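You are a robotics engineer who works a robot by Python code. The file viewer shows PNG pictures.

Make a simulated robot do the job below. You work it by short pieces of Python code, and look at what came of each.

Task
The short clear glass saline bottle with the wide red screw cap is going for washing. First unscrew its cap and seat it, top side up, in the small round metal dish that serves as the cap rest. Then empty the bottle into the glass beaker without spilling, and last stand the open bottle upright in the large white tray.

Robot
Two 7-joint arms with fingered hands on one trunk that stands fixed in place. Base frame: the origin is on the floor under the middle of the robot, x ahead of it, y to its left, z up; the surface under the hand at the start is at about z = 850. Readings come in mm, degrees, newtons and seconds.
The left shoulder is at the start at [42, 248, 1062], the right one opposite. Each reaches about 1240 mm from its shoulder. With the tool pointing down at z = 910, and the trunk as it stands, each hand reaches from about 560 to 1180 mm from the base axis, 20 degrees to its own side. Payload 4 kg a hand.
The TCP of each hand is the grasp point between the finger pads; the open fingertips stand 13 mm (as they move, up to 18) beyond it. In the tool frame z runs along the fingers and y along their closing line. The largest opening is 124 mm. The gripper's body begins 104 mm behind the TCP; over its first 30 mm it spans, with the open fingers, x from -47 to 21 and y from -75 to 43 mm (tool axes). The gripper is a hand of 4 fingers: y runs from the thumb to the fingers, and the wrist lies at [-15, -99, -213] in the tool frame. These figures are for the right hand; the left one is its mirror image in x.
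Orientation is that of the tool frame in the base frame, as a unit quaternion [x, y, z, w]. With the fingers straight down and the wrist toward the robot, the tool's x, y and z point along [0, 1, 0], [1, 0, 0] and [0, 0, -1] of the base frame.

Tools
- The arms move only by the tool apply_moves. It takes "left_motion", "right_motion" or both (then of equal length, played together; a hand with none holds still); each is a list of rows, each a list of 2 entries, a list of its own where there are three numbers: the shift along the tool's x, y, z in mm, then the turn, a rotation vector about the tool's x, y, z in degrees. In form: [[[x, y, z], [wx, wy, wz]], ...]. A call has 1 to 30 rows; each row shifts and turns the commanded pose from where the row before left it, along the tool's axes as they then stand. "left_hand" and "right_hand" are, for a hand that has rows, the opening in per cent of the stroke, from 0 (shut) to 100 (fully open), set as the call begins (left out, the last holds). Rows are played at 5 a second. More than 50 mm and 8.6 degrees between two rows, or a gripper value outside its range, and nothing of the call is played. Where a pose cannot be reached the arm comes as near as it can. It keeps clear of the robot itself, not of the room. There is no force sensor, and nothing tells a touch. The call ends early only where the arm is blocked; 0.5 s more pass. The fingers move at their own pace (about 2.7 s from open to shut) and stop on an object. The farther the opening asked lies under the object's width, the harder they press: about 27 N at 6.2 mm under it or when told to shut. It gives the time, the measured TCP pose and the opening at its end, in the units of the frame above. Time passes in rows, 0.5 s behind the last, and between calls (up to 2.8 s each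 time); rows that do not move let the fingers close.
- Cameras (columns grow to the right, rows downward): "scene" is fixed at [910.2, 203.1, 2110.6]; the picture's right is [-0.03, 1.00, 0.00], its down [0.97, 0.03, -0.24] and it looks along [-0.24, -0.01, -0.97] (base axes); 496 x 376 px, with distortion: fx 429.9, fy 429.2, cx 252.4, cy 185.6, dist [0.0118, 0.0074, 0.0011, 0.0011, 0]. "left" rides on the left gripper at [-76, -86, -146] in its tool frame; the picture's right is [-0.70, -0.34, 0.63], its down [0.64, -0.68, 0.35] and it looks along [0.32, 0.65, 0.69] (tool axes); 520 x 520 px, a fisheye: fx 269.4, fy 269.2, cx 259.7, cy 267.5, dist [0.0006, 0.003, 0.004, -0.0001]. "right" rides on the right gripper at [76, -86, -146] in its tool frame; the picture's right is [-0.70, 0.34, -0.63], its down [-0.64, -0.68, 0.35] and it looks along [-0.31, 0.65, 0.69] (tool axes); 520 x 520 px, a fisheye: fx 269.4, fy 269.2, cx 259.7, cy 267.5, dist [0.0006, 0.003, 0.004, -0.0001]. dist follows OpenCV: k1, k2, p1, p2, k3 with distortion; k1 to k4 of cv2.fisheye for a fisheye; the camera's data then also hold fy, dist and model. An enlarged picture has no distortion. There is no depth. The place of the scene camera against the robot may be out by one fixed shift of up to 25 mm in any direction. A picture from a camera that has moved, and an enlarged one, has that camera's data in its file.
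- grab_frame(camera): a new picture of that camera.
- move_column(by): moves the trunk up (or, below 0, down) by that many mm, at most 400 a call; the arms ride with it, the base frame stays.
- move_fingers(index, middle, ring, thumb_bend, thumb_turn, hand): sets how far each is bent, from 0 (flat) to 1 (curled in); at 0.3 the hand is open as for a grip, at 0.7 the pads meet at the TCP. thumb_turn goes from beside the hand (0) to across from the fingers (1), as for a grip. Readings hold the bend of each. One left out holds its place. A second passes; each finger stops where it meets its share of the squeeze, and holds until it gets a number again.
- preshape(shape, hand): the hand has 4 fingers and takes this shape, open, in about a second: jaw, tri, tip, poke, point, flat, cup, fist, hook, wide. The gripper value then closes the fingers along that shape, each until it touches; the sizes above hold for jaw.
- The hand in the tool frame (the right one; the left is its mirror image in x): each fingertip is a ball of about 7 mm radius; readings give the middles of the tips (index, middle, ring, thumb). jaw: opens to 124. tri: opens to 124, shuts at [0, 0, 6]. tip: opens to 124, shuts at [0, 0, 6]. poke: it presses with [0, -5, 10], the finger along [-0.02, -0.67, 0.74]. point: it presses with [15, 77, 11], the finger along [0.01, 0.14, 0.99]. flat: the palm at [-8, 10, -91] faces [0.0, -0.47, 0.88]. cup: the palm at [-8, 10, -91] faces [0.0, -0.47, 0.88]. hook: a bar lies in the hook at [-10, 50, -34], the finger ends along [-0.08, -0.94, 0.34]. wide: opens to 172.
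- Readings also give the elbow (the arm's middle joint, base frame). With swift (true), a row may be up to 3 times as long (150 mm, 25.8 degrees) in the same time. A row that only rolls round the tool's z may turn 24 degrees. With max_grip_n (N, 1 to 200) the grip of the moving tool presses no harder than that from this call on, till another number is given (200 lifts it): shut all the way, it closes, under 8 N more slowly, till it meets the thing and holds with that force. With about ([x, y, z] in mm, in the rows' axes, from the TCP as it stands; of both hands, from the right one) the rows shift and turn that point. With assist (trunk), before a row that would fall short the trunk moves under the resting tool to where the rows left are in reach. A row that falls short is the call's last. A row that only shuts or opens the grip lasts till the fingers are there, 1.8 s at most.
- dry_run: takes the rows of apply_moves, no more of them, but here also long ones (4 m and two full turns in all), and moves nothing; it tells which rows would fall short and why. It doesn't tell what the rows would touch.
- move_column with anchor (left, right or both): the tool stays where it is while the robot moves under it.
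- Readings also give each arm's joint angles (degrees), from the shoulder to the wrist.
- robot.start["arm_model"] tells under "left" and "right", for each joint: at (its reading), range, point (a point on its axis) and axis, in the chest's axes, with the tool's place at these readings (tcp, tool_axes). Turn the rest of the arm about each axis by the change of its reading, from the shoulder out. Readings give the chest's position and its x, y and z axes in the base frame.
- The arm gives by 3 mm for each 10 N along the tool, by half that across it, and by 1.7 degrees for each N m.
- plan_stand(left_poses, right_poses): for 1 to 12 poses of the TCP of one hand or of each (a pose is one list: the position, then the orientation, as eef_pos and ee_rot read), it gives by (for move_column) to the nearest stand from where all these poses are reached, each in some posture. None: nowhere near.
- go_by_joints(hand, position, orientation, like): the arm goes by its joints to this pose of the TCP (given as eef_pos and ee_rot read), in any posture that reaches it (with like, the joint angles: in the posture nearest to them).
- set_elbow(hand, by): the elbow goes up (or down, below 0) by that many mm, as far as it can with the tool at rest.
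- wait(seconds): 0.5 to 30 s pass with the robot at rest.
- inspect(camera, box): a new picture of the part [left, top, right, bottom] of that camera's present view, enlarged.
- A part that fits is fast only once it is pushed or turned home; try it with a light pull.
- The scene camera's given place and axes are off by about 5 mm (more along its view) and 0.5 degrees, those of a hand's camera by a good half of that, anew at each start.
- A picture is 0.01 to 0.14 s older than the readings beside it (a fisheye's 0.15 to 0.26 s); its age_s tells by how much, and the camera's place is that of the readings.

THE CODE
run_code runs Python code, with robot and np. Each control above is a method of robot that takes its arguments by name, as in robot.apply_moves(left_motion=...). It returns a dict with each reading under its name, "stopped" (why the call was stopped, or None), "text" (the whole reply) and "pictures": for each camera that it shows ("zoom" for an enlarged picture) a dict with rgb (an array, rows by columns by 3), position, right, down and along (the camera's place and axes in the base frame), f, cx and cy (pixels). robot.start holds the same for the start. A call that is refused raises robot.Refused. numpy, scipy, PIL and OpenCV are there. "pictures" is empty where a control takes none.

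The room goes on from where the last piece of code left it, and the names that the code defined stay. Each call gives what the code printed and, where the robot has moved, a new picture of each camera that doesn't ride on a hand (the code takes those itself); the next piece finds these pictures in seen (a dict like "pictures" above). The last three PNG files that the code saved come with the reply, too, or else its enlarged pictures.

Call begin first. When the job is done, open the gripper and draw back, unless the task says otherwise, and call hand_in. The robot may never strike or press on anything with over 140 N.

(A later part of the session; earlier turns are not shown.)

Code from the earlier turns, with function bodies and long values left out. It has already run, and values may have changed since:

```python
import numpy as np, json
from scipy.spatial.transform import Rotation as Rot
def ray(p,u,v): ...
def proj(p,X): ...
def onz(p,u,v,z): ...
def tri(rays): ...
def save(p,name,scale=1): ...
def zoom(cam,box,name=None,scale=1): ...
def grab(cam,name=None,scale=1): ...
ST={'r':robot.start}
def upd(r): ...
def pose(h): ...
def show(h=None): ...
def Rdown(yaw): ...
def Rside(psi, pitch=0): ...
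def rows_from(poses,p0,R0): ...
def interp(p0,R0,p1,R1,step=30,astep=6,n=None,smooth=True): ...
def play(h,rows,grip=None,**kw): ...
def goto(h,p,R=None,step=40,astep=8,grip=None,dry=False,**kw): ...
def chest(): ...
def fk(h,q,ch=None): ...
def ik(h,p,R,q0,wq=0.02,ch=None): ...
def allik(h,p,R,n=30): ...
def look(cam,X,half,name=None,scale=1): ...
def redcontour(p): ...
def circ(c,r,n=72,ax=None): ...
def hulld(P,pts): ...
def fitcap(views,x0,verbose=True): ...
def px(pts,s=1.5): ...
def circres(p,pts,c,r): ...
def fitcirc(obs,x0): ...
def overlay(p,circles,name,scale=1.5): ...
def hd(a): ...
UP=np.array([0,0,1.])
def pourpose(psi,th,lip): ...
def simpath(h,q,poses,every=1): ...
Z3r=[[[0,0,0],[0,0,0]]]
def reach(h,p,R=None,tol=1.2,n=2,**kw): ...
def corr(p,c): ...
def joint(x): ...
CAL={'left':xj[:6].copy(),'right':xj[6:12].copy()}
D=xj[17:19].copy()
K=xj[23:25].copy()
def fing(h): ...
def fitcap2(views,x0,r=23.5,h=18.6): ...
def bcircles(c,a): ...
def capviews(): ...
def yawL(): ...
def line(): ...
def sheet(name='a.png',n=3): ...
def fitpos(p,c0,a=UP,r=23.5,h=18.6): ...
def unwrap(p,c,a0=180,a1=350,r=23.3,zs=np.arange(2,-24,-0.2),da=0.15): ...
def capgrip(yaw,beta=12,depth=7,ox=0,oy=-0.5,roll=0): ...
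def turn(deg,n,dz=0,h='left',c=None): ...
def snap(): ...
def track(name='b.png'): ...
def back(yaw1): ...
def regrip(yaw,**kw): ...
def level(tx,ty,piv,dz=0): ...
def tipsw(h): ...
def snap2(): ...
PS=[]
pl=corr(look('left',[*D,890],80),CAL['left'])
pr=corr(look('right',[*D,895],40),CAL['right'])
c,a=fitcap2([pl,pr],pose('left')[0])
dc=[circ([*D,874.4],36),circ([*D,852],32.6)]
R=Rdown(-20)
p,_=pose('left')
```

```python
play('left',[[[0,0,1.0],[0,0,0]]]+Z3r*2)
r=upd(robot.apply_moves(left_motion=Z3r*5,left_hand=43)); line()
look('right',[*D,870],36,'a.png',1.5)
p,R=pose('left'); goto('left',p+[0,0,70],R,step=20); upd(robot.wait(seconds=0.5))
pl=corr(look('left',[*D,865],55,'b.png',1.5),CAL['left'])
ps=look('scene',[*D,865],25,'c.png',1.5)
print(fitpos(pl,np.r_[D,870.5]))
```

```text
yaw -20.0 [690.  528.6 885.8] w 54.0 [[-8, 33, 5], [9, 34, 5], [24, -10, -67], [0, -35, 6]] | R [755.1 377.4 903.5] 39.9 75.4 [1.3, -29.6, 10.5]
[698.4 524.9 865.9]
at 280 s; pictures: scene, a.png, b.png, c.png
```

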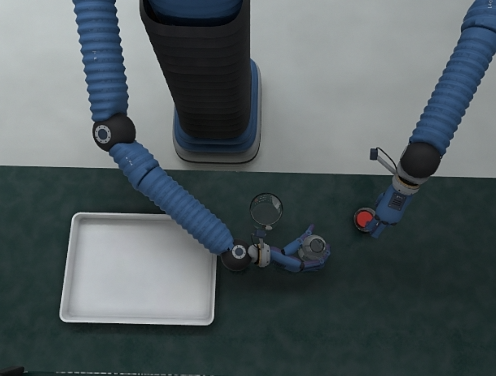

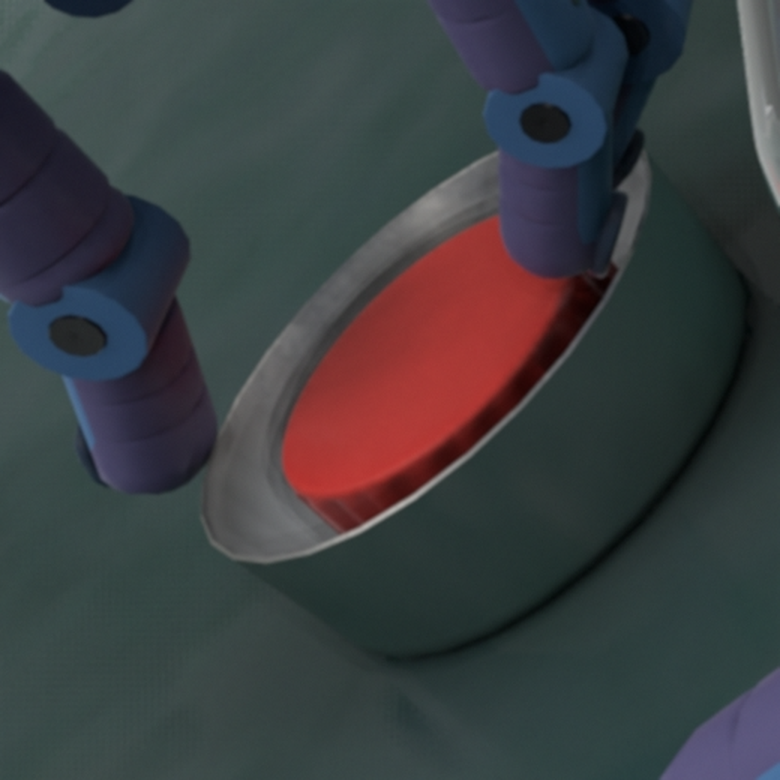

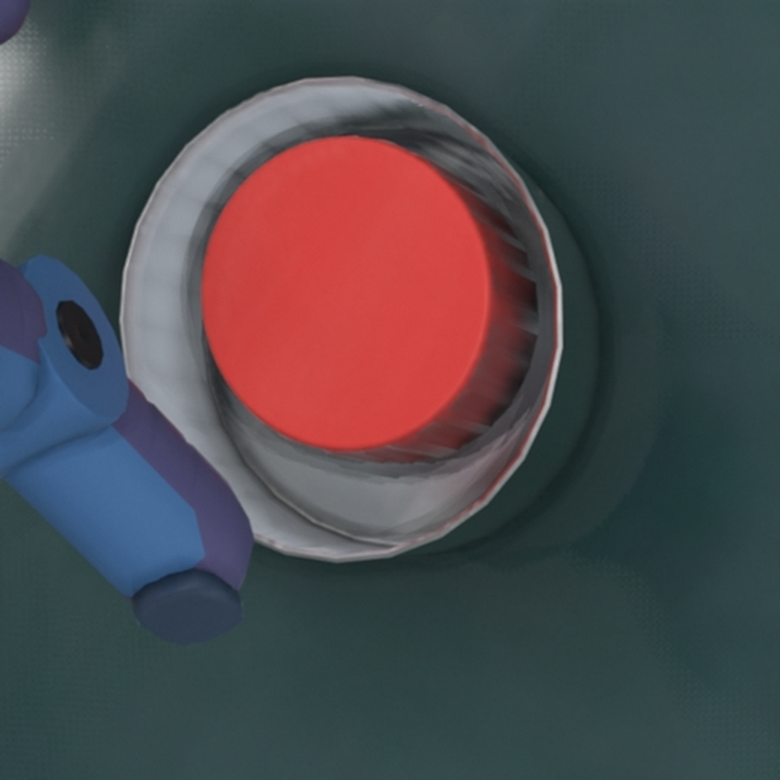

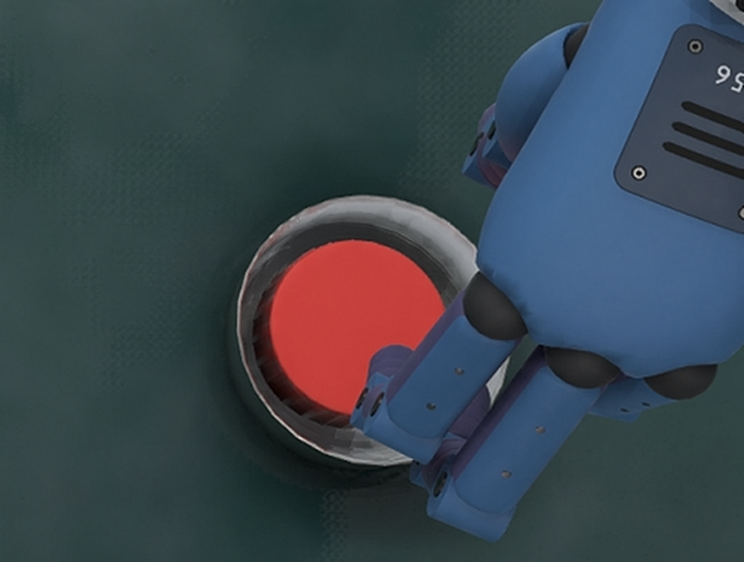

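```python
goto('left',[720,560,1040],Rdown(-40),grip=10,max_grip_n=200)
goto('left',[830,520,1010],Rdown(-90)); upd(robot.wait(seconds=0.5)); show()
M0=np.array([787,367,980.])
ML=corr(look('left',M0-[0,0,55],85,'a.png',1.5),CAL['left'])
MR=corr(look('right',M0-[0,0,10],70,'b.png',1.5),CAL['right'])
MR2=corr(look('right',M0-[0,0,55],125,'c.png',1.5),CAL['right'])
PR0=pose('right')
```

```text
left t 284.5 p [ 831.7  520.5 1009.3] x [1.0, 0.002, -0.004] y [0.002, -1.0, -0.0] z [-0.004, -0.0, -1.0] w 13.2 q [100.4, 52.2, -104.9, 60.2, 135.4, -82.3, -86.9] elb [361.2, 634.8, 1262.5]
right t 284.5 p [755.2 377.6 903.2] x [-0.163, 0.181, 0.97] y [0.764, 0.645, 0.008] z [-0.624, 0.743, -0.244] w 73.9 q [65.3, -0.8, -74.2, 53.4, 137.5, -40.8, -2.5] elb [484.6, -206.0, 992.8]
at 285 s; pictures: scene, a.png, b.png, c.png
```

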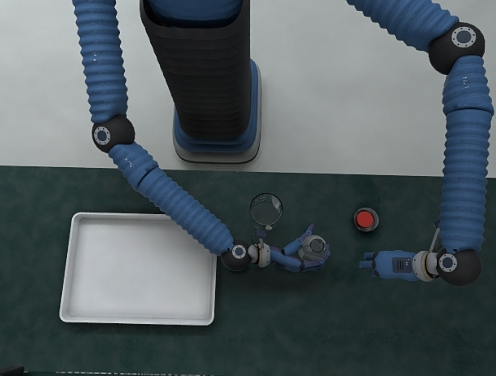

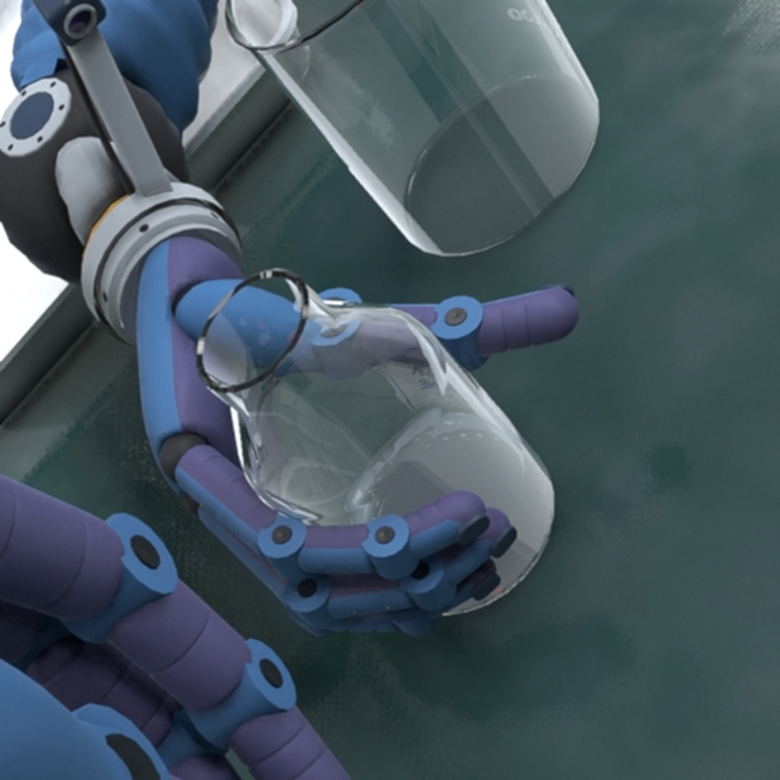

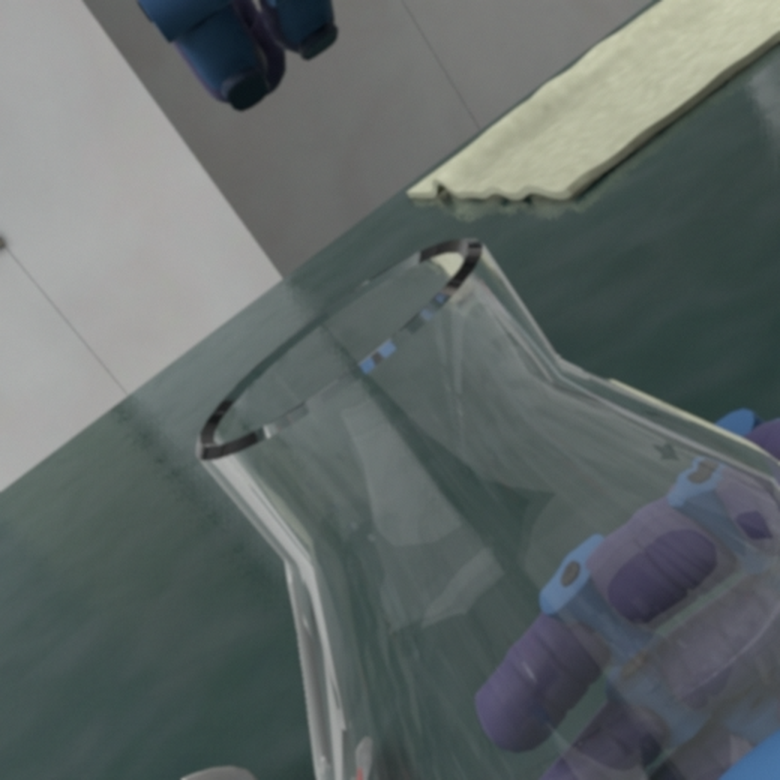

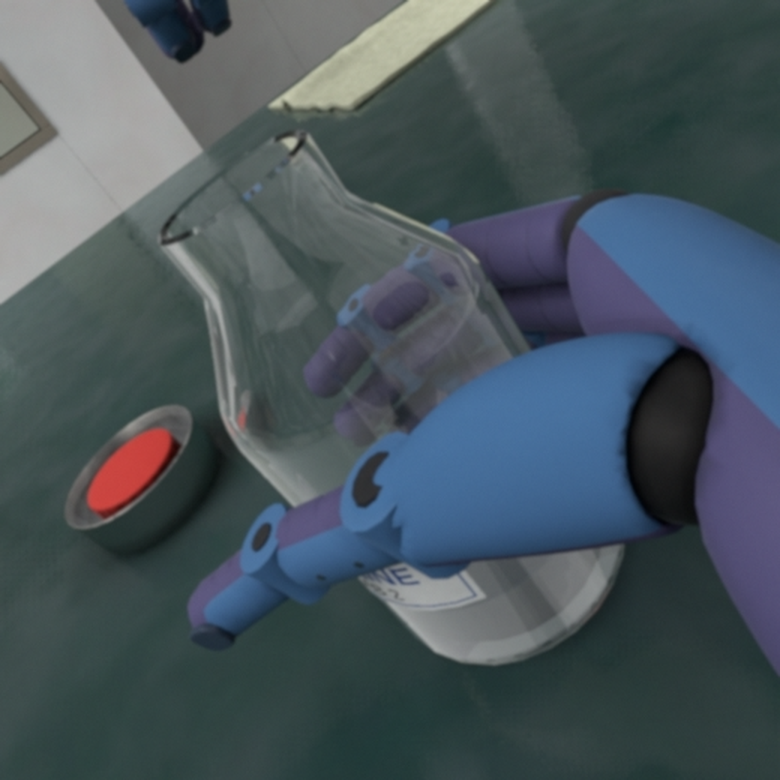

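```python
mobs=[(ML,px([(272,268),(300,279),(308,305),(297,345),(262,380),(225,393),(203,380),(196,350),(208,315),(238,281)])),
(MR,px([(465,239),(483,246),(478,270),(440,312),(378,367),(300,418),(235,452),(205,460),(197,445),(212,412),(260,365),(330,308),(420,252)]))]
MF=fitcirc(mobs,[787,367,980,19])
prof=[(0,19.3),(17,19.5),(44,34.7),(128,34.7)]
def bcirc(m,a): return [circ(m-a*d,r,ax=a) for d,r in prof]
overlay(ML,bcirc(MF[:3],UP),'a.png'); overlay(MR2,bcirc(MF[:3],UP),'b.png')
p,R=PR0; mt=R.T@(MF[:3]-p); at=R.T@UP; print('mouth in tool',mt,at*100); fing('right')
```

```text
[788.2 364.3 981.4  19.2] rms 0.72
mouth in tool [ 68.   17.3 -49.5] [ 97.    0.8 -24.4]
right w 73.9 [[9.1, 39.3, 2.9], [-8.4, 36.1, 5.9], [-25.1, 44.2, 0.5], [2.1, -31.8, 8.8]] [0.5, 0.51, 0.47, 0.49, 0.99]
at 285 s; pictures: a.png, b.png
```

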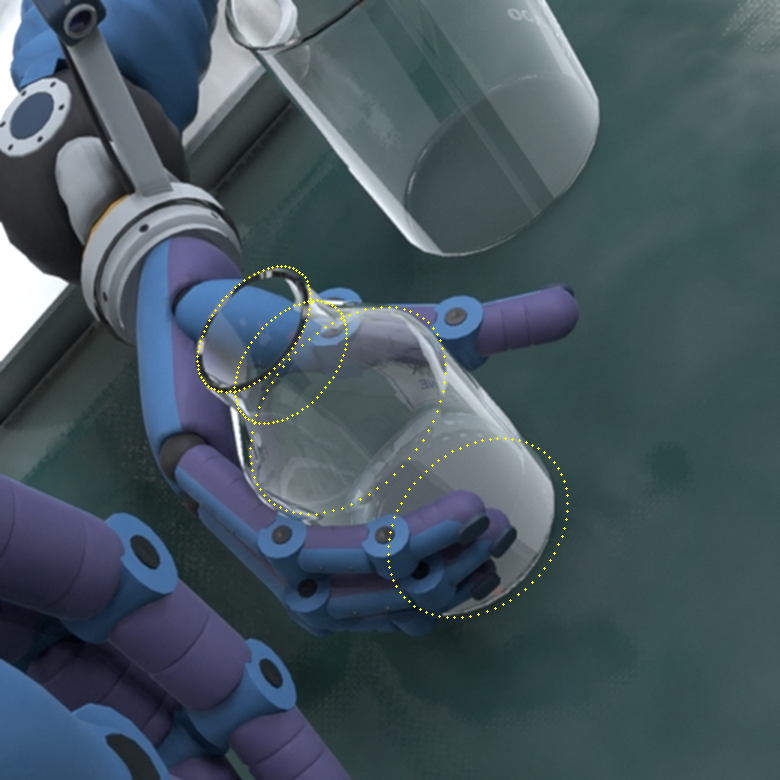

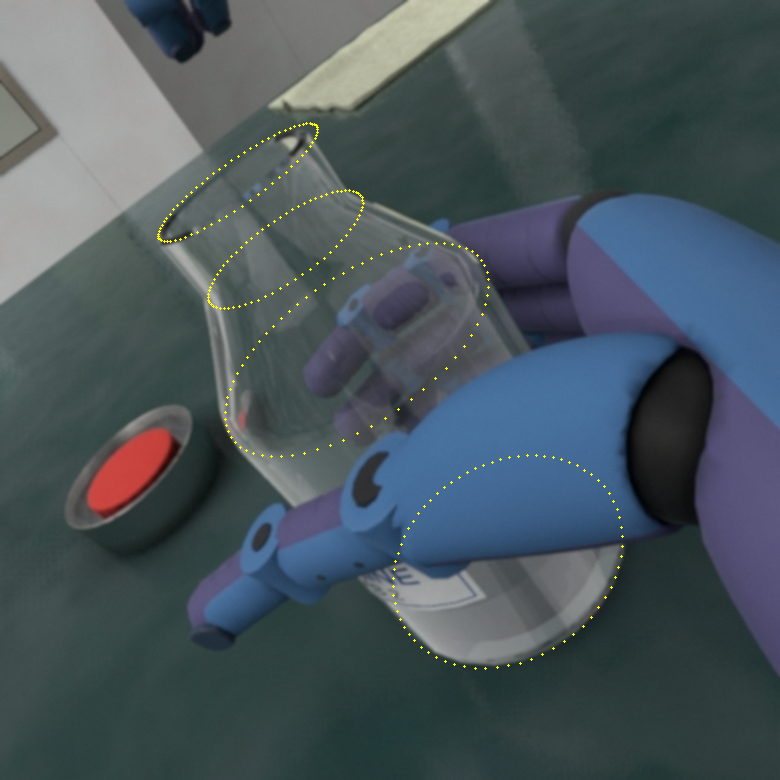

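```python
from scipy.interpolate import PchipInterpolator
R_up=PR0[1].copy()   # hand orientation with the bottle upright
mt=R_up.T@(np.array([788,364.8,981.])-PR0[0])
dpour=hd(183); axp=np.cross(UP,dpour)
TH=[0,30,50,65,75,90,110,145]
fs=PchipInterpolator(TH,[110,78,46,23,15,15,12,8]); fz=PchipInterpolator(TH,[1035,1030,1019,1010,1003,992,987,990])
def ppose(th):
    Q=Rot.from_rotvec(axp*np.radians(th)).as_matrix()
    lip=np.r_[K,0]-dpour*fs(th)+UP*fz(th)
    m=lip-Q@(dpour*19); R=Q@R_up
    return m-R@mt,R
def clear(p,R):
    a=R@(R_up.T@UP); m=p+R@mt
    ds=np.arange(0,129,4.); rs=np.interp(ds,[0,17,44,128],[19.3,19.5,35,35])
    P=np.vstack([circ(m-a*d,r,36,ax=a) for d,r in zip(ds,rs)])
    def dist(P): return np.hypot(np.maximum(np.hypot(P[:,0]-K[0],P[:,1]-K[1])-46,0),np.maximum(P[:,2]-972,0))
    out={'bottle':dist(P).min()}
    for nm,pts,r in [('thumb',[(2,-32,9),(2,-26,-11),(3,-27,-30),(3,-27,-50),(5,-35,-80)],12),('cam',[(76,-86,-146),(40,-73,-150)],25),('wrist',[(-15,-60,-160),(-15,-99,-213)],50)]:
        W=p+np.array(pts,float)@R.T; out[nm]=dist(W).min()-r; out[nm+'_z']=W[:,2].min()-r
    return {k:int(v) for k,v in out.items()}
for th in [0,15,30,40,50,60,70,75,80,90,100,110,125,145]: print(th,ppose(th)[0],clear(*ppose(th)))
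p,R=pose('right')
P=interp(p,R,p+[0,0,55],R,n=2); P+=interp(*P[-1],*ppose(0),n=5); print([clear(*x) for x in P])
P+=[ppose(th) for th in range(10,146,9)]
print(robot.dry_run(right_motion=rows_from(P,p,R))['text'])
goto('right',p+[0,0,15],R,step=6); upd(robot.wait(seconds=1)); show('right'); fing('right')
pm=corr(look('right',pose('right')[0]+pose('right')[1]@mt-[0,0,55],125),CAL['right'])
def held():
    p,R=pose('right'); return bcirc(p+R@mt,R@(R_up.T@UP))
overlay(pm,held(),'a.png')
```

```text
0 [787.  249.8 957.2] {'bottle': 48, 'thumb': 7, 'thumb_z': 944, 'cam': 124, 'cam_z': 1006, 'wrist': 111, 'wrist_z': 931}
15 [793.6 250.2 955. ] {'bottle': 48, 'thumb': 15, 'thumb_z': 934, 'cam': 117, 'cam_z': 1008, 'wrist': 111, 'wrist_z': 940}
30 [795.6 250.3 956.1] {'bottle': 41, 'thumb': 20, 'thumb_z': 928, 'cam': 104, 'cam_z': 1007, 'wrist': 107, 'wrist_z': 950}
40 [792.7 250.1 957.3] {'bottle': 33, 'thumb': 21, 'thumb_z': 924, 'cam': 93, 'cam_z': 1004, 'wrist': 101, 'wrist_z': 956}
50 [787.2 249.8 959. ] {'bottle': 24, 'thumb': 19, 'thumb_z': 922, 'cam': 84, 'cam_z': 999, 'wrist': 93, 'wrist_z': 961}
60 [780.4 249.5 962.9] {'bottle': 14, 'thumb': 17, 'thumb_z': 923, 'cam': 77, 'cam_z': 995, 'wrist': 86, 'wrist_z': 966}
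70 [776.4 249.3 967.7] {'bottle': 8, 'thumb': 18, 'thumb_z': 926, 'cam': 73, 'cam_z': 984, 'wrist': 82, 'wrist_z': 970}
75 [776.8 249.3 970.2] {'bottle': 8, 'thumb': 21, 'thumb_z': 928, 'cam': 71, 'cam_z': 978, 'wrist': 80, 'wrist_z': 972}
80 [779.4 249.4 972.6] {'bottle': 8, 'thumb': 24, 'thumb_z': 929, 'cam': 69, 'cam_z': 971, 'wrist': 80, 'wrist_z': 973}
90 [782.8 249.6 978.9] {'bottle': 10, 'thumb': 28, 'thumb_z': 935, 'cam': 66, 'cam_z': 958, 'wrist': 79, 'wrist_z': 976}
100 [782.8 249.6 989.2] {'bottle': 12, 'thumb': 30, 'thumb_z': 946, 'cam': 65, 'cam_z': 950, 'wrist': 79, 'wrist_z': 979}
110 [ 779.6  249.4 1001.3] {'bottle': 14, 'thumb': 32, 'thumb_z': 960, 'cam': 65, 'cam_z': 943, 'wrist': 79, 'wrist_z': 983}
125 [ 771.4  249.  1021.1] {'bottle': 15, 'thumb': 40, 'thumb_z': 983, 'cam': 65, 'cam_z': 937, 'wrist': 79, 'wrist_z': 989}
145 [ 753.4  248.  1046.2] {'bottle': 17, 'thumb': 54, 'thumb_z': 1016, 'cam': 65, 'cam_z': 935, 'wrist': 81, 'wrist_z': 993}
[{'bottle': 84, 'thumb': 51, 'thumb_z': 918, 'cam': 34, 'cam_z': 980, 'wrist': 25, 'wrist_z': 904}, {'bottle': 84, 'thumb': 51, 'thumb_z': 945, 'cam': 53, 'cam_z': 1007, 'wrist': 26, 'wrist_z': 932}, {'bottle': 76, 'thumb': 47, 'thumb_z': 945, 'cam': 56, 'cam_z': 1007, 'wrist': 31, 'wrist_z': 932}, {'bottle': 59, 'thumb': 38, 'thumb_z': 945, 'cam': 68, 'cam_z': 1007, 'wrist': 48, 'wrist_z': 931}, {'bottle': 47, 'thumb': 16, 'thumb_z': 945, 'cam': 90, 'cam_z': 1007, 'wrist': 74, 'wrist_z': 931}, {'bottle': 46, 'thumb': 7, 'thumb_z': 944, 'cam': 114, 'cam_z': 1007, 'wrist': 100, 'wrist_z': 931}, {'bottle': 48, 'thumb': 7, 'thumb_z': 944, 'cam': 124, 'cam_z': 1006, 'wrist': 111, 'wrist_z': 931}]
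every row is in reach
right fingertips at the last pose, as now bent (base frame): [[724.0, 275.0, 1057.0], [736.0, 273.0, 1071.0], [734.0, 270.0, 1089.0], [779.0, 238.0, 1030.0]]
right t 286.7 p [754.8 378.  919.7] x [-0.155, 0.185, 0.97] y [0.766, 0.643, -0.0] z [-0.624, 0.743, -0.242] w 74.0 q [66.2, -0.4, -74.3, 54.5, 136.9, -40.5, -0.4] elb [488.1, -208.2, 1004.0]
right w 74.0 [[8.0, 39.2, 3.7], [-8.4, 36.1, 5.9], [-26.4, 44.2, 0.2], [0.8, -32.4, 8.8]] [0.5, 0.51, 0.47, 0.49, 1.0]
at 287 s; pictures: scene, a.png
```

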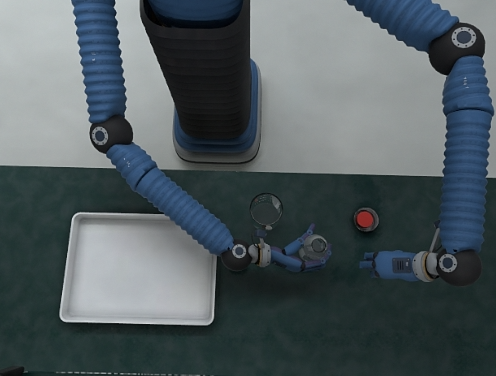

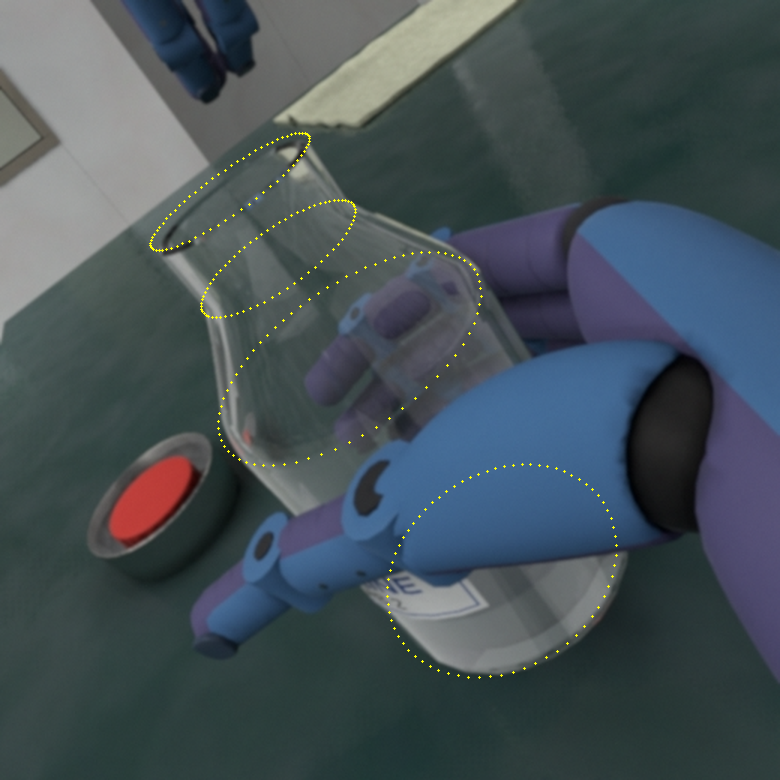

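```python
fs=PchipInterpolator(TH,[135,92,52,25,16,15,12,8]); fz=PchipInterpolator(TH,[1040,1035,1024,1014,1007,995,989,991])
print([ (th,clear(*ppose(th))['bottle'],clear(*ppose(th))['thumb']) for th in range(0,146,10)])
p,R=pose('right')
goto('right',[p[0]+15,p[1],965],R_up,step=15)
goto('right',*ppose(0),step=15); show('right')
goto('left',[800,450,990],Rdown(-90)); 
def tilt(t0,t1,rate):
    n=int(np.ceil(abs(t1-t0)/rate)); p,R=pose('right')
    pp,RR=ppose(t0); dp=p-pp; dR=Rot.from_matrix(R@RR.T).as_rotvec()
    P=[]
    for i in range(1,n+1):
        s=i/n; q,Q=ppose(t0+(t1-t0)*s); k=max(0,1-i/min(n,5))
        P.append((q+dp*k,Rot.from_rotvec(dR*k).as_matrix()@Q))
    r=play('right',rows_from(P,p,R))
    p,R=pose('right'); pp,RR=ppose(t1); print('th',t1,'err',p-pp,'ang',Rot.from_matrix(R@RR.T).as_rotvec(degrees=True),'q',r['right_joint angles'],'elb',r['right_elbow'],r['right_gripper_width'],r['right_fingertips'][3])
    return r
tilt(0,55,2.5); upd(robot.wait(seconds=1))
kc=[circ([*K,971],45),circ([*K,852],43)]
def pourviews():
    pl=corr(look('left',[K[0]+40,K[1],960],85),CAL['left']); pr=corr(grab('right'),CAL['right']); return pl,pr
pl,pr=pourviews()
overlay(pl,held()+kc,'a.png'); overlay(pr,held()+kc,'b.png'); look('scene',[K[0]+40,K[1],980],45,'c.png',1.5);
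```

```text
[(0, 73, 32), (10, 71, 34), (20, 65, 35), (30, 56, 34), (40, 44, 31), (50, 31, 25), (60, 19, 20), (70, 12, 19), (80, 12, 24), (90, 12, 28), (100, 14, 31), (110, 16, 33), (120, 16, 38), (130, 17, 44), (140, 18, 51)]
right t 291.7 p [813.3 249.9 961.5] x [-0.163, 0.181, 0.97] y [0.766, 0.643, 0.009] z [-0.622, 0.744, -0.244] w 75.1 q [68.5, 8.4, -71.2, 56.0, 139.0, -48.7, -0.9] elb [497.9, -288.8, 1027.7]
th 55 err [-1.3 -1.5  0. ] ang [ 0.3 -0.1  0.2] q [61.6, 13.2, -62.9, 74.2, 124.4, -35.1, -41.9] elb [469.9, -331.6, 978.1] 63.1 [2.0, -32.8, 7.2]
at 299 s; pictures: scene, a.png, b.png, c.png
```

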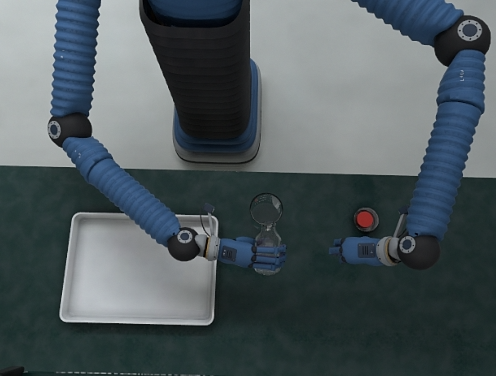

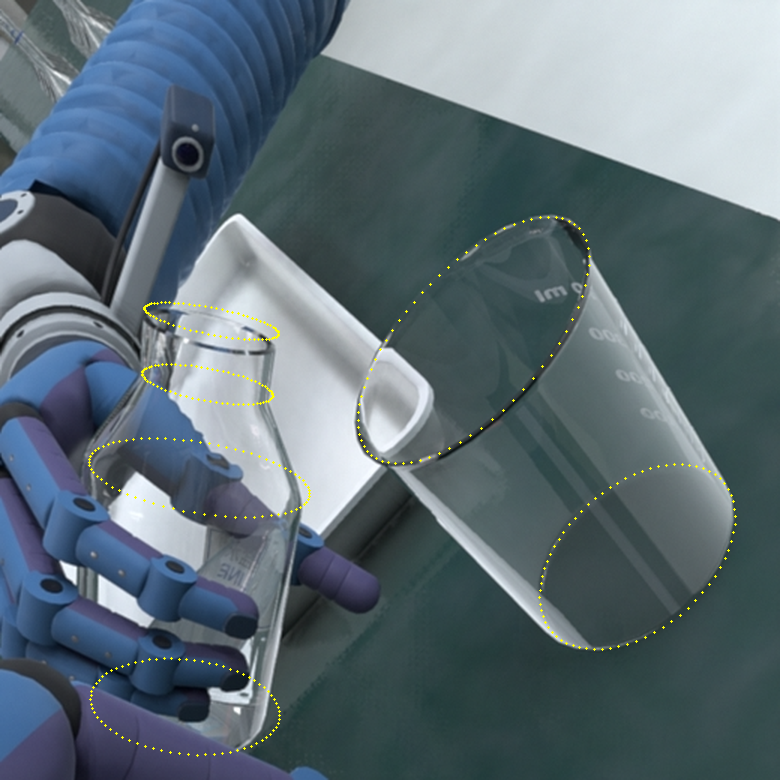

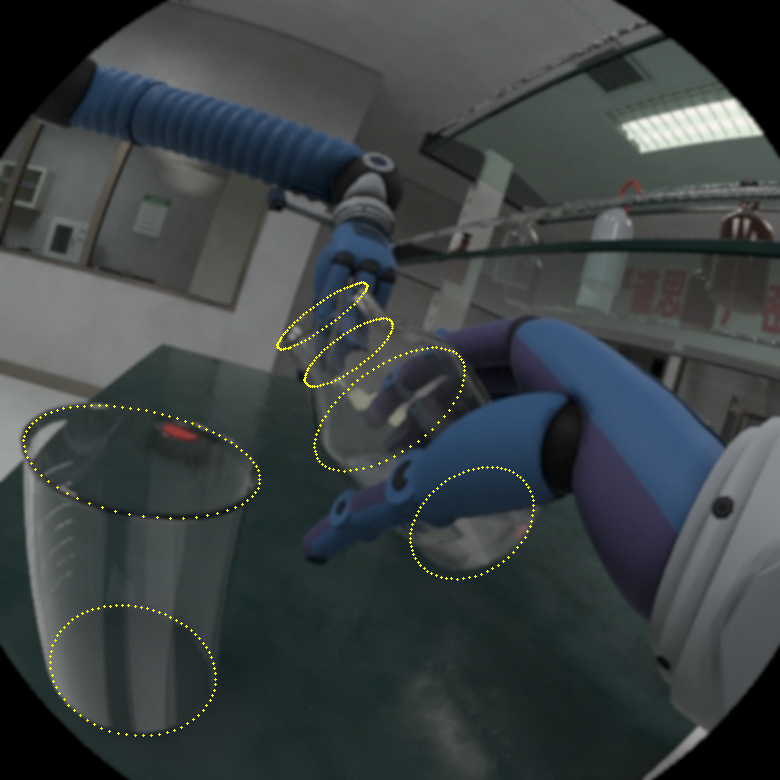

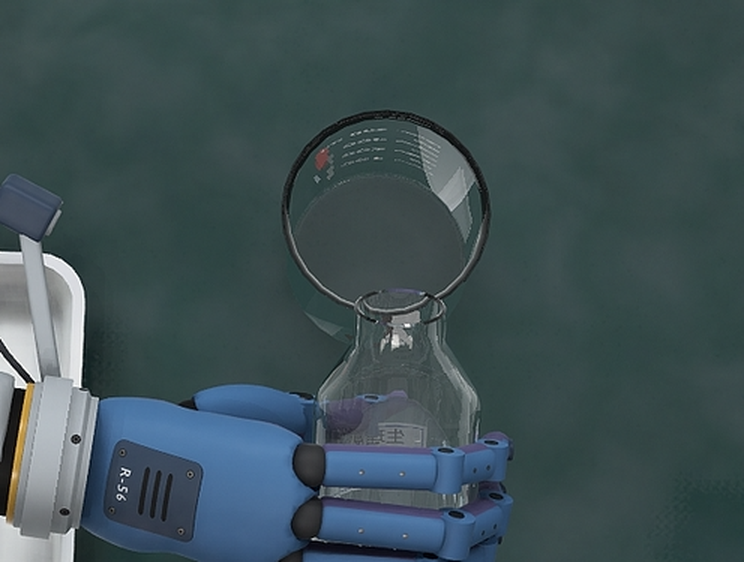

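```python
mt=mt+R_up.T@np.array([0.5,3,-1.0])
tilt(55,72,1.2); upd(robot.wait(seconds=0.5))
def pourshots():
    look('left',[K[0]+25,K[1],950],75,'a.png',1.5)
    look('right',[K[0]+25,K[1],970],110,'b.png',1.5); look('scene',[K[0]+20,K[1],980],35,'c.png',1.5)
pourshots()
```

```text
th 72 err [ 1.1  0.8 -1. ] ang [-0.2 -0.   0.2] q [58.8, 14.4, -60.3, 79.8, 120.2, -32.6, -54.7] elb [457.2, -346.4, 958.2] 75.0 [1.0, -32.1, 8.6]
at 303 s; pictures: scene, a.png, b.png, c.png
```

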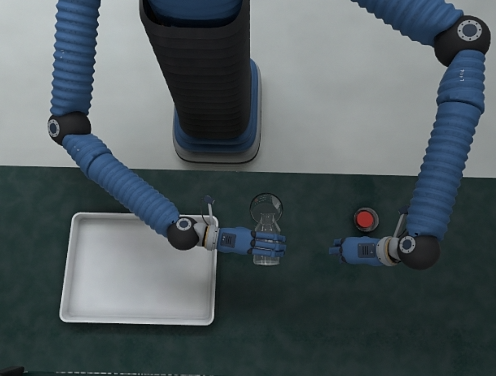

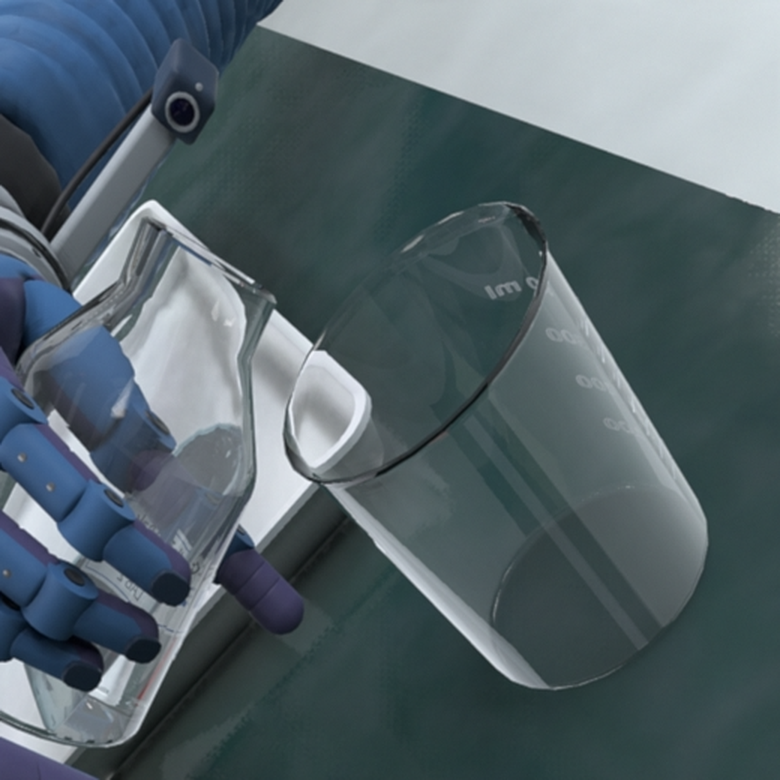

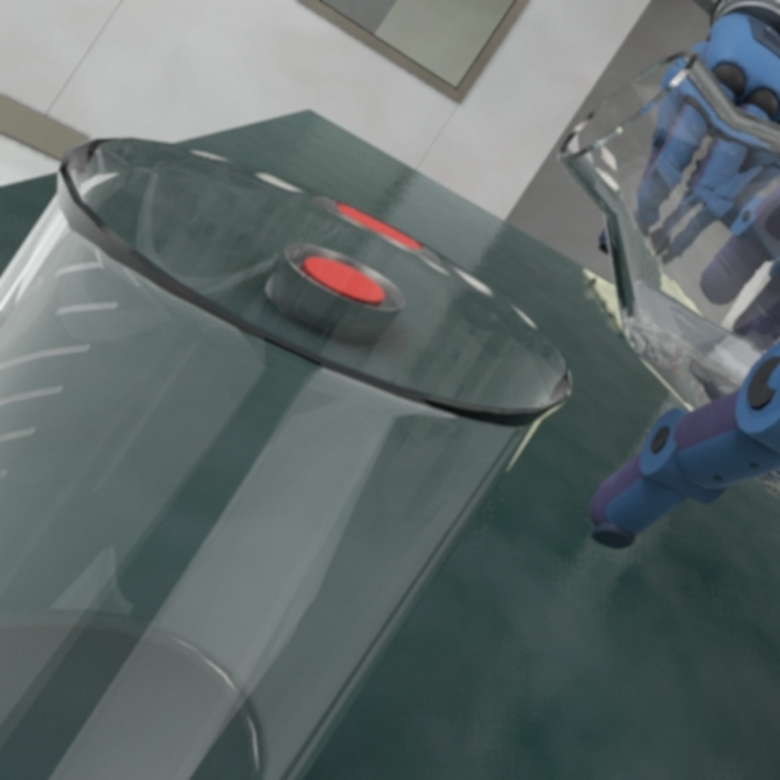

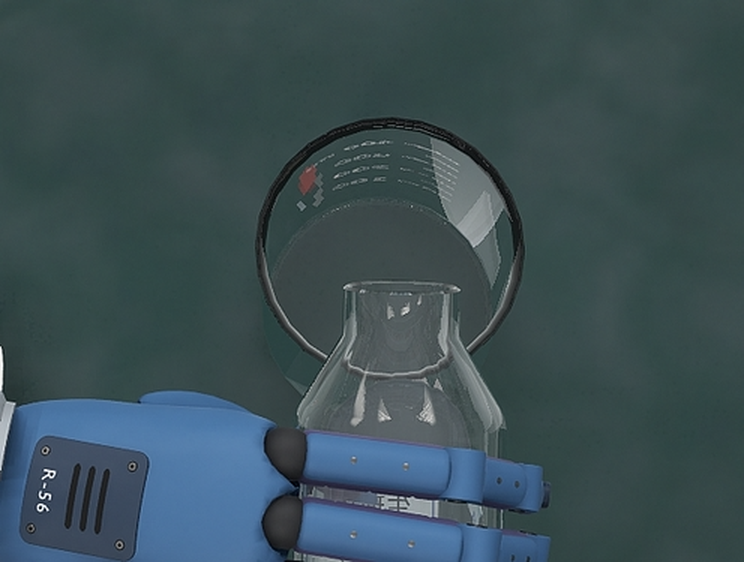

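```python
mt=mt+R_up.T@np.array([0,2,0])
tilt(72,90,0.6)
pourshots()
```

```text
th 90 err [ 0.2 -0.3  1. ] ang [0.1 0.1 0.1] q [55.2, 13.5, -55.5, 82.1, 117.8, -32.8, -72.1] elb [441.1, -343.1, 934.5] 75.2 [0.6, -31.7, 9.2]
at 315 s; pictures: scene, a.png, b.png, c.png
```

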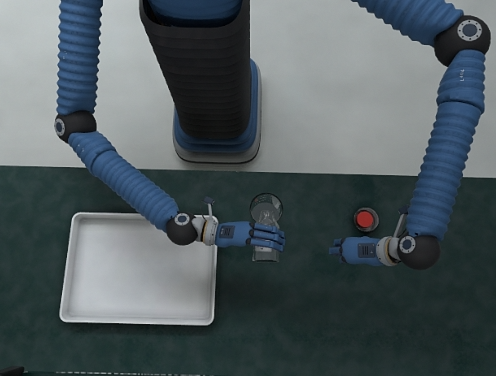

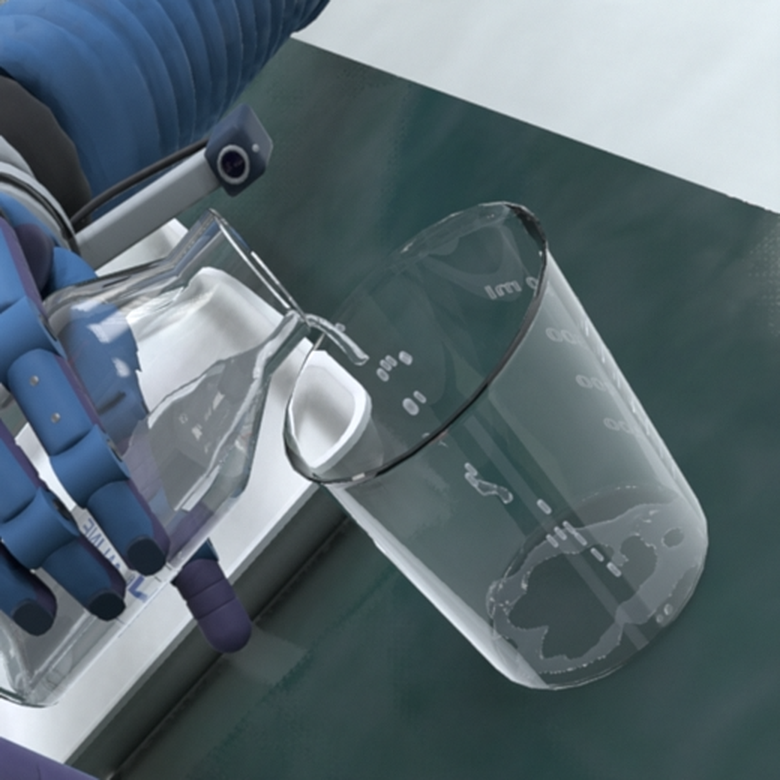

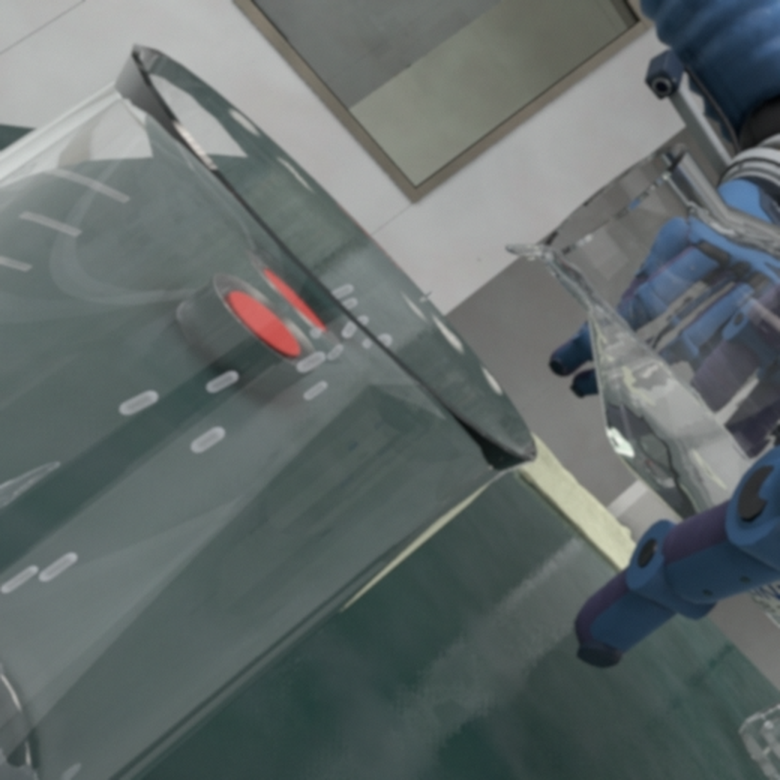

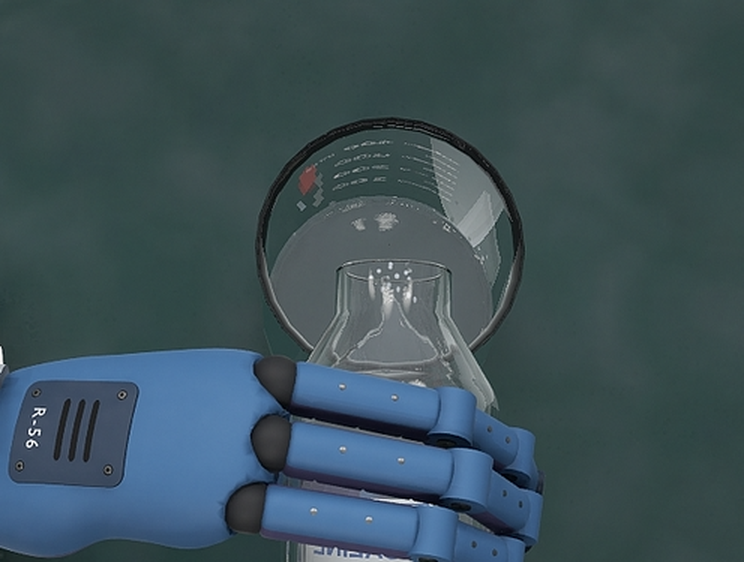

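```python
tilt(90,115,0.55)
pourshots()
```

```text
th 115 err [-1.1  0.3 -0.2] ang [-0.4  0.5 -0.4] q [50.9, 12.3, -50.2, 86.6, 113.9, -33.9, -94.7] elb [422.3, -331.7, 905.5] 75.2 [0.6, -31.7, 9.2]
at 330 s; pictures: scene, a.png, b.png, c.png
```

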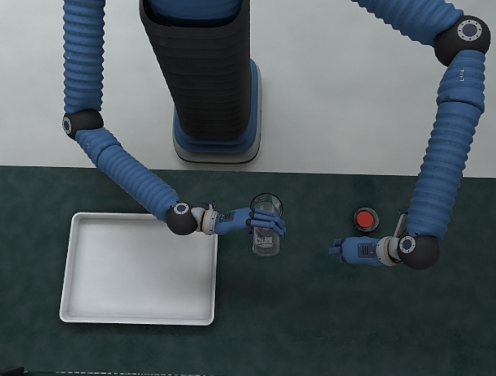

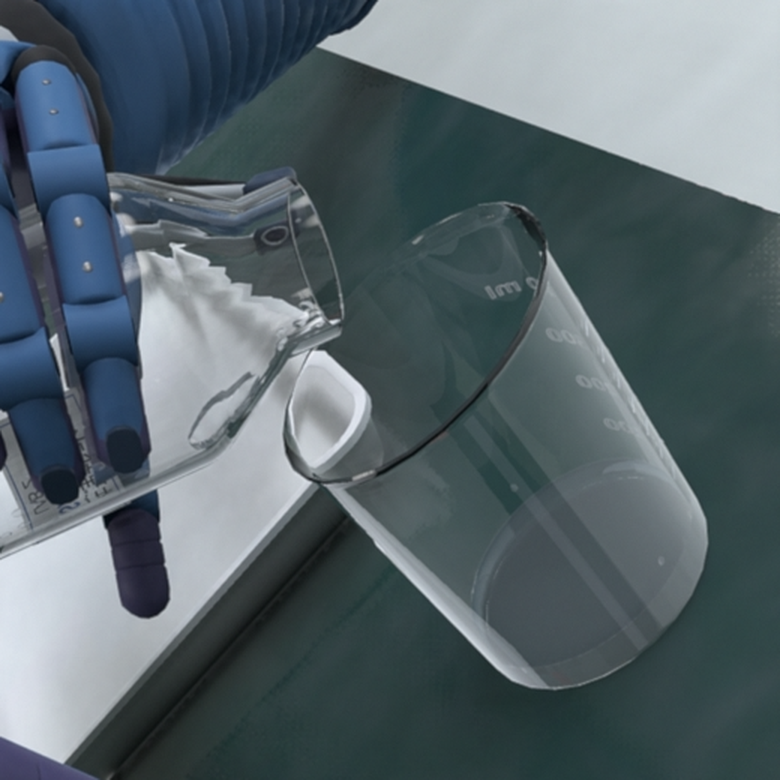

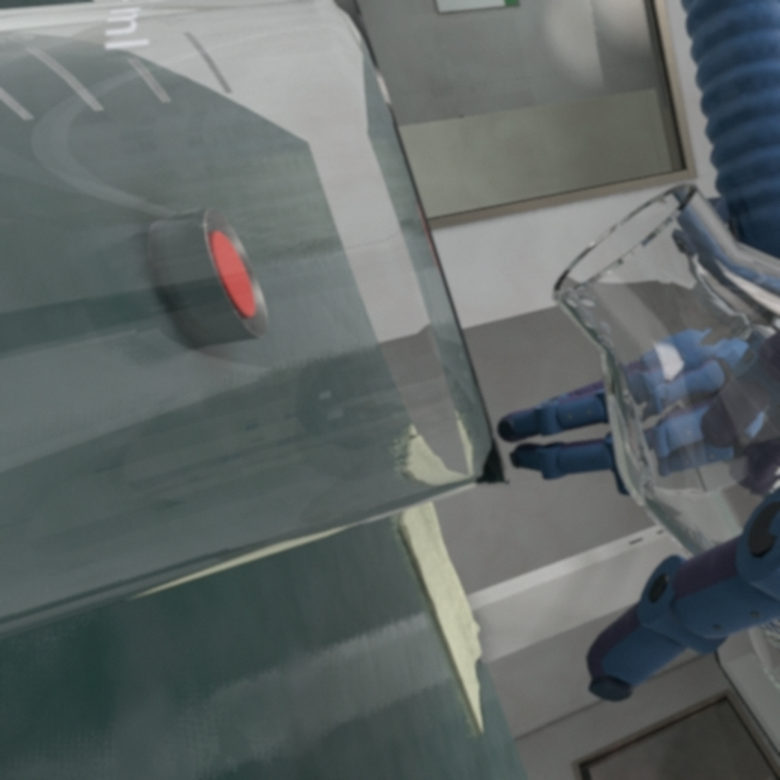

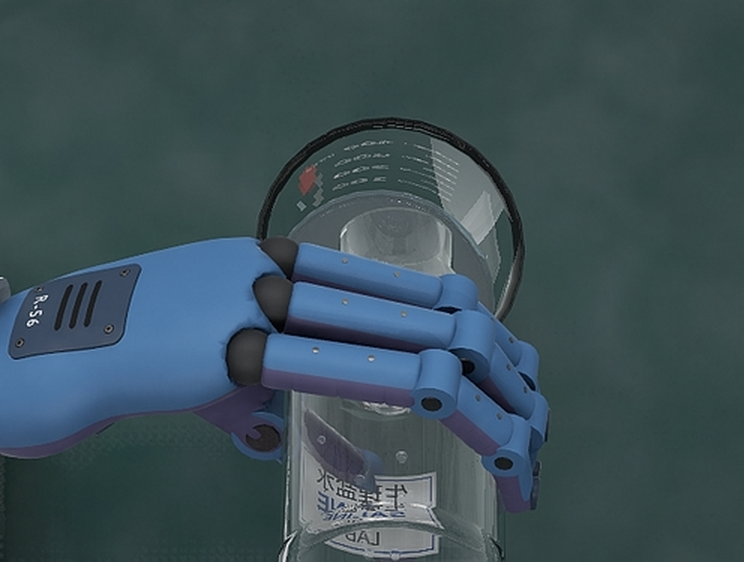

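```python
tilt(115,145,1.0); upd(robot.wait(seconds=5))
look('left',[K[0]+25,K[1],975],85,'a.png',1.5)
p,R=pose('right'); look('right',p+R@mt+R@(R_up.T@UP)*-35,100,'b.png',1.5); look('left',p+R@mt+R@(R_up.T@UP)*-25,40,'c.png',1.5);
```

```text
th 145 err [0.8 0.3 0.3] ang [ 0.4 -0.1  0.2] q [45.1, 9.6, -43.1, 91.1, 112.3, -39.9, -125.3] elb [389.5, -311.0, 864.5] 75.2 [0.6, -31.7, 9.2]
at 341 s; pictures: scene, a.png, b.png, c.png
```

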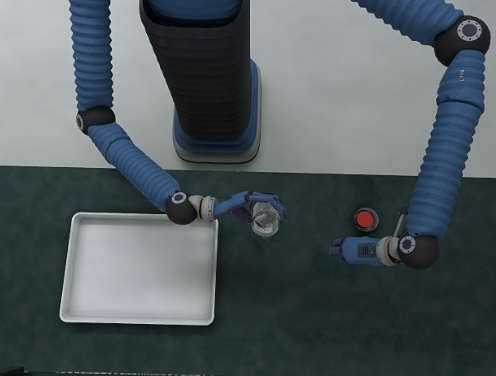

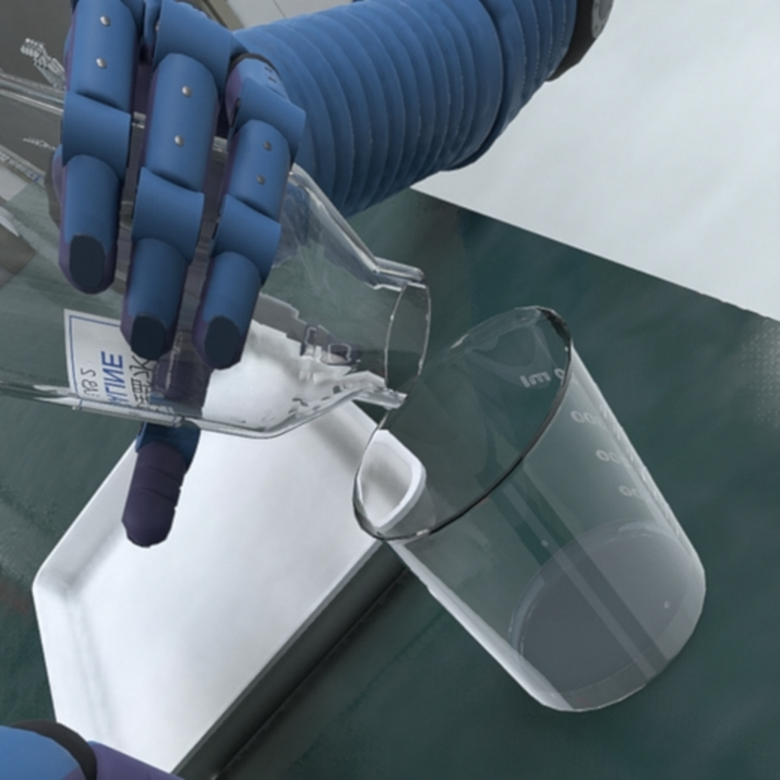

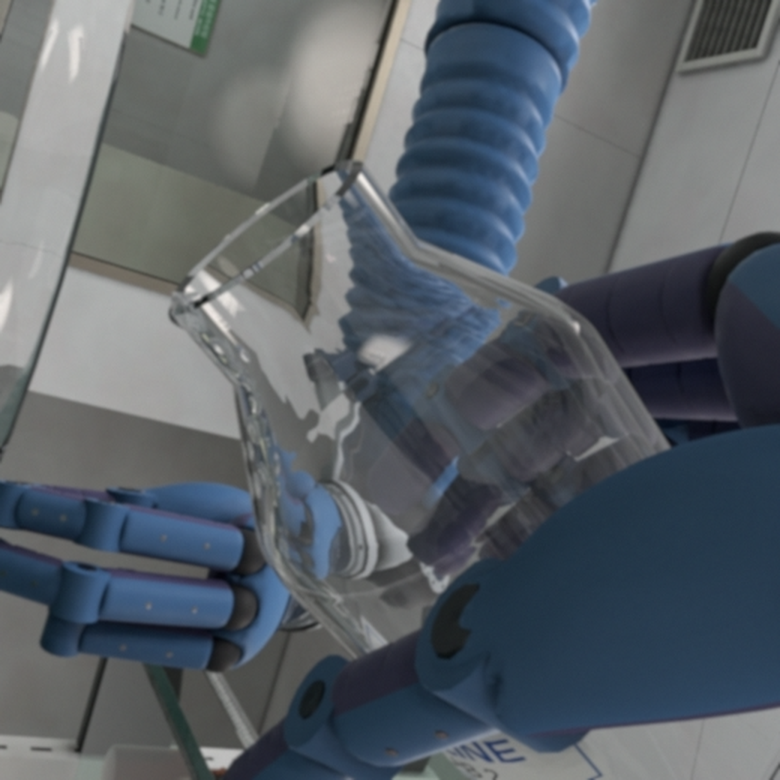

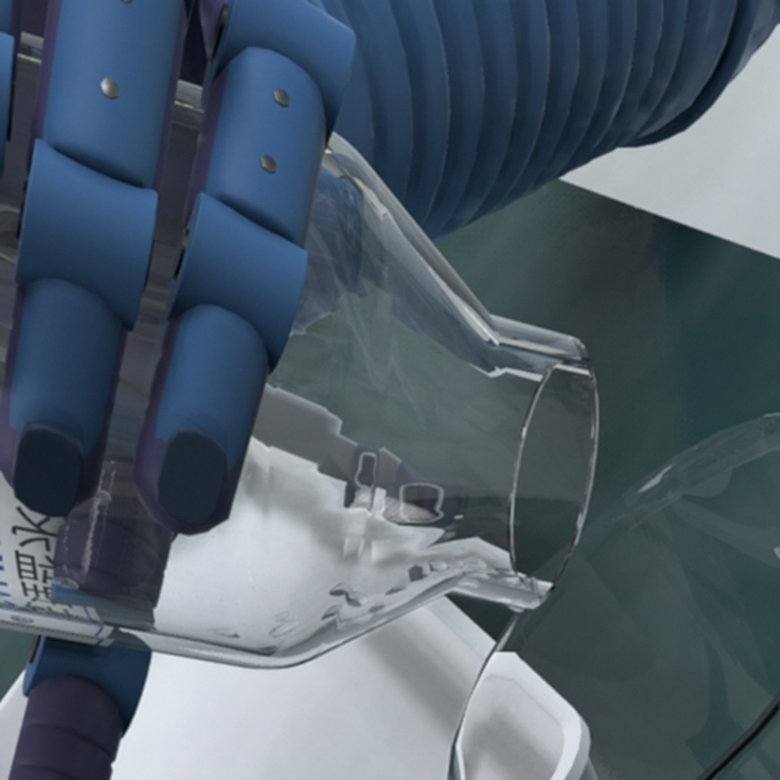

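```python
TH=[0,30,50,65,75,90,110,145,170]
fs=PchipInterpolator(TH,[135,92,52,25,16,15,12,8,10]); fz=PchipInterpolator(TH,[1040,1035,1024,1014,1007,995,989,991,995])
print(clear(*ppose(162)))
tilt(145,162,1.2); upd(robot.wait(seconds=4))
p,R=pose('right')
P=[]
for k in range(2): P+=[(p+[0,0,10],R),(p+[0,0,18],R),(p+[0,0,18],R),(p,R),(p,R),(p,R)]
play('right',rows_from(P,p,R)); upd(robot.wait(seconds=5)); fing('right')
look('left',[K[0]+25,K[1],975],85,'a.png',1.5)
p,R=pose('right'); look('right',p+R@mt+R@(R_up.T@UP)*-35,100,'b.png',1.5); look('left',p+R@mt+R@(R_up.T@UP)*-25,40,'c.png',1.5);
```

```text
{'bottle': 21, 'thumb': 66, 'thumb_z': 1032, 'cam': 70, 'cam_z': 935, 'wrist': 85, 'wrist_z': 992}
th 162 err [-0.6 -0.3 -0.1] ang [-0.1  0.1 -0.1] q [42.8, 8.7, -41.1, 93.6, 111.0, -43.1, -141.2] elb [379.2, -303.3, 852.3] 75.2 [0.6, -31.7, 9.2]
right w 75.2 [[8.3, 39.1, 2.6], [-10.6, 34.4, 3.6], [-25.9, 43.2, 0.3], [0.6, -31.7, 9.2]] [0.5, 0.52, 0.47, 0.49, 1.0]
at 356 s; pictures: scene, a.png, b.png, c.png
```

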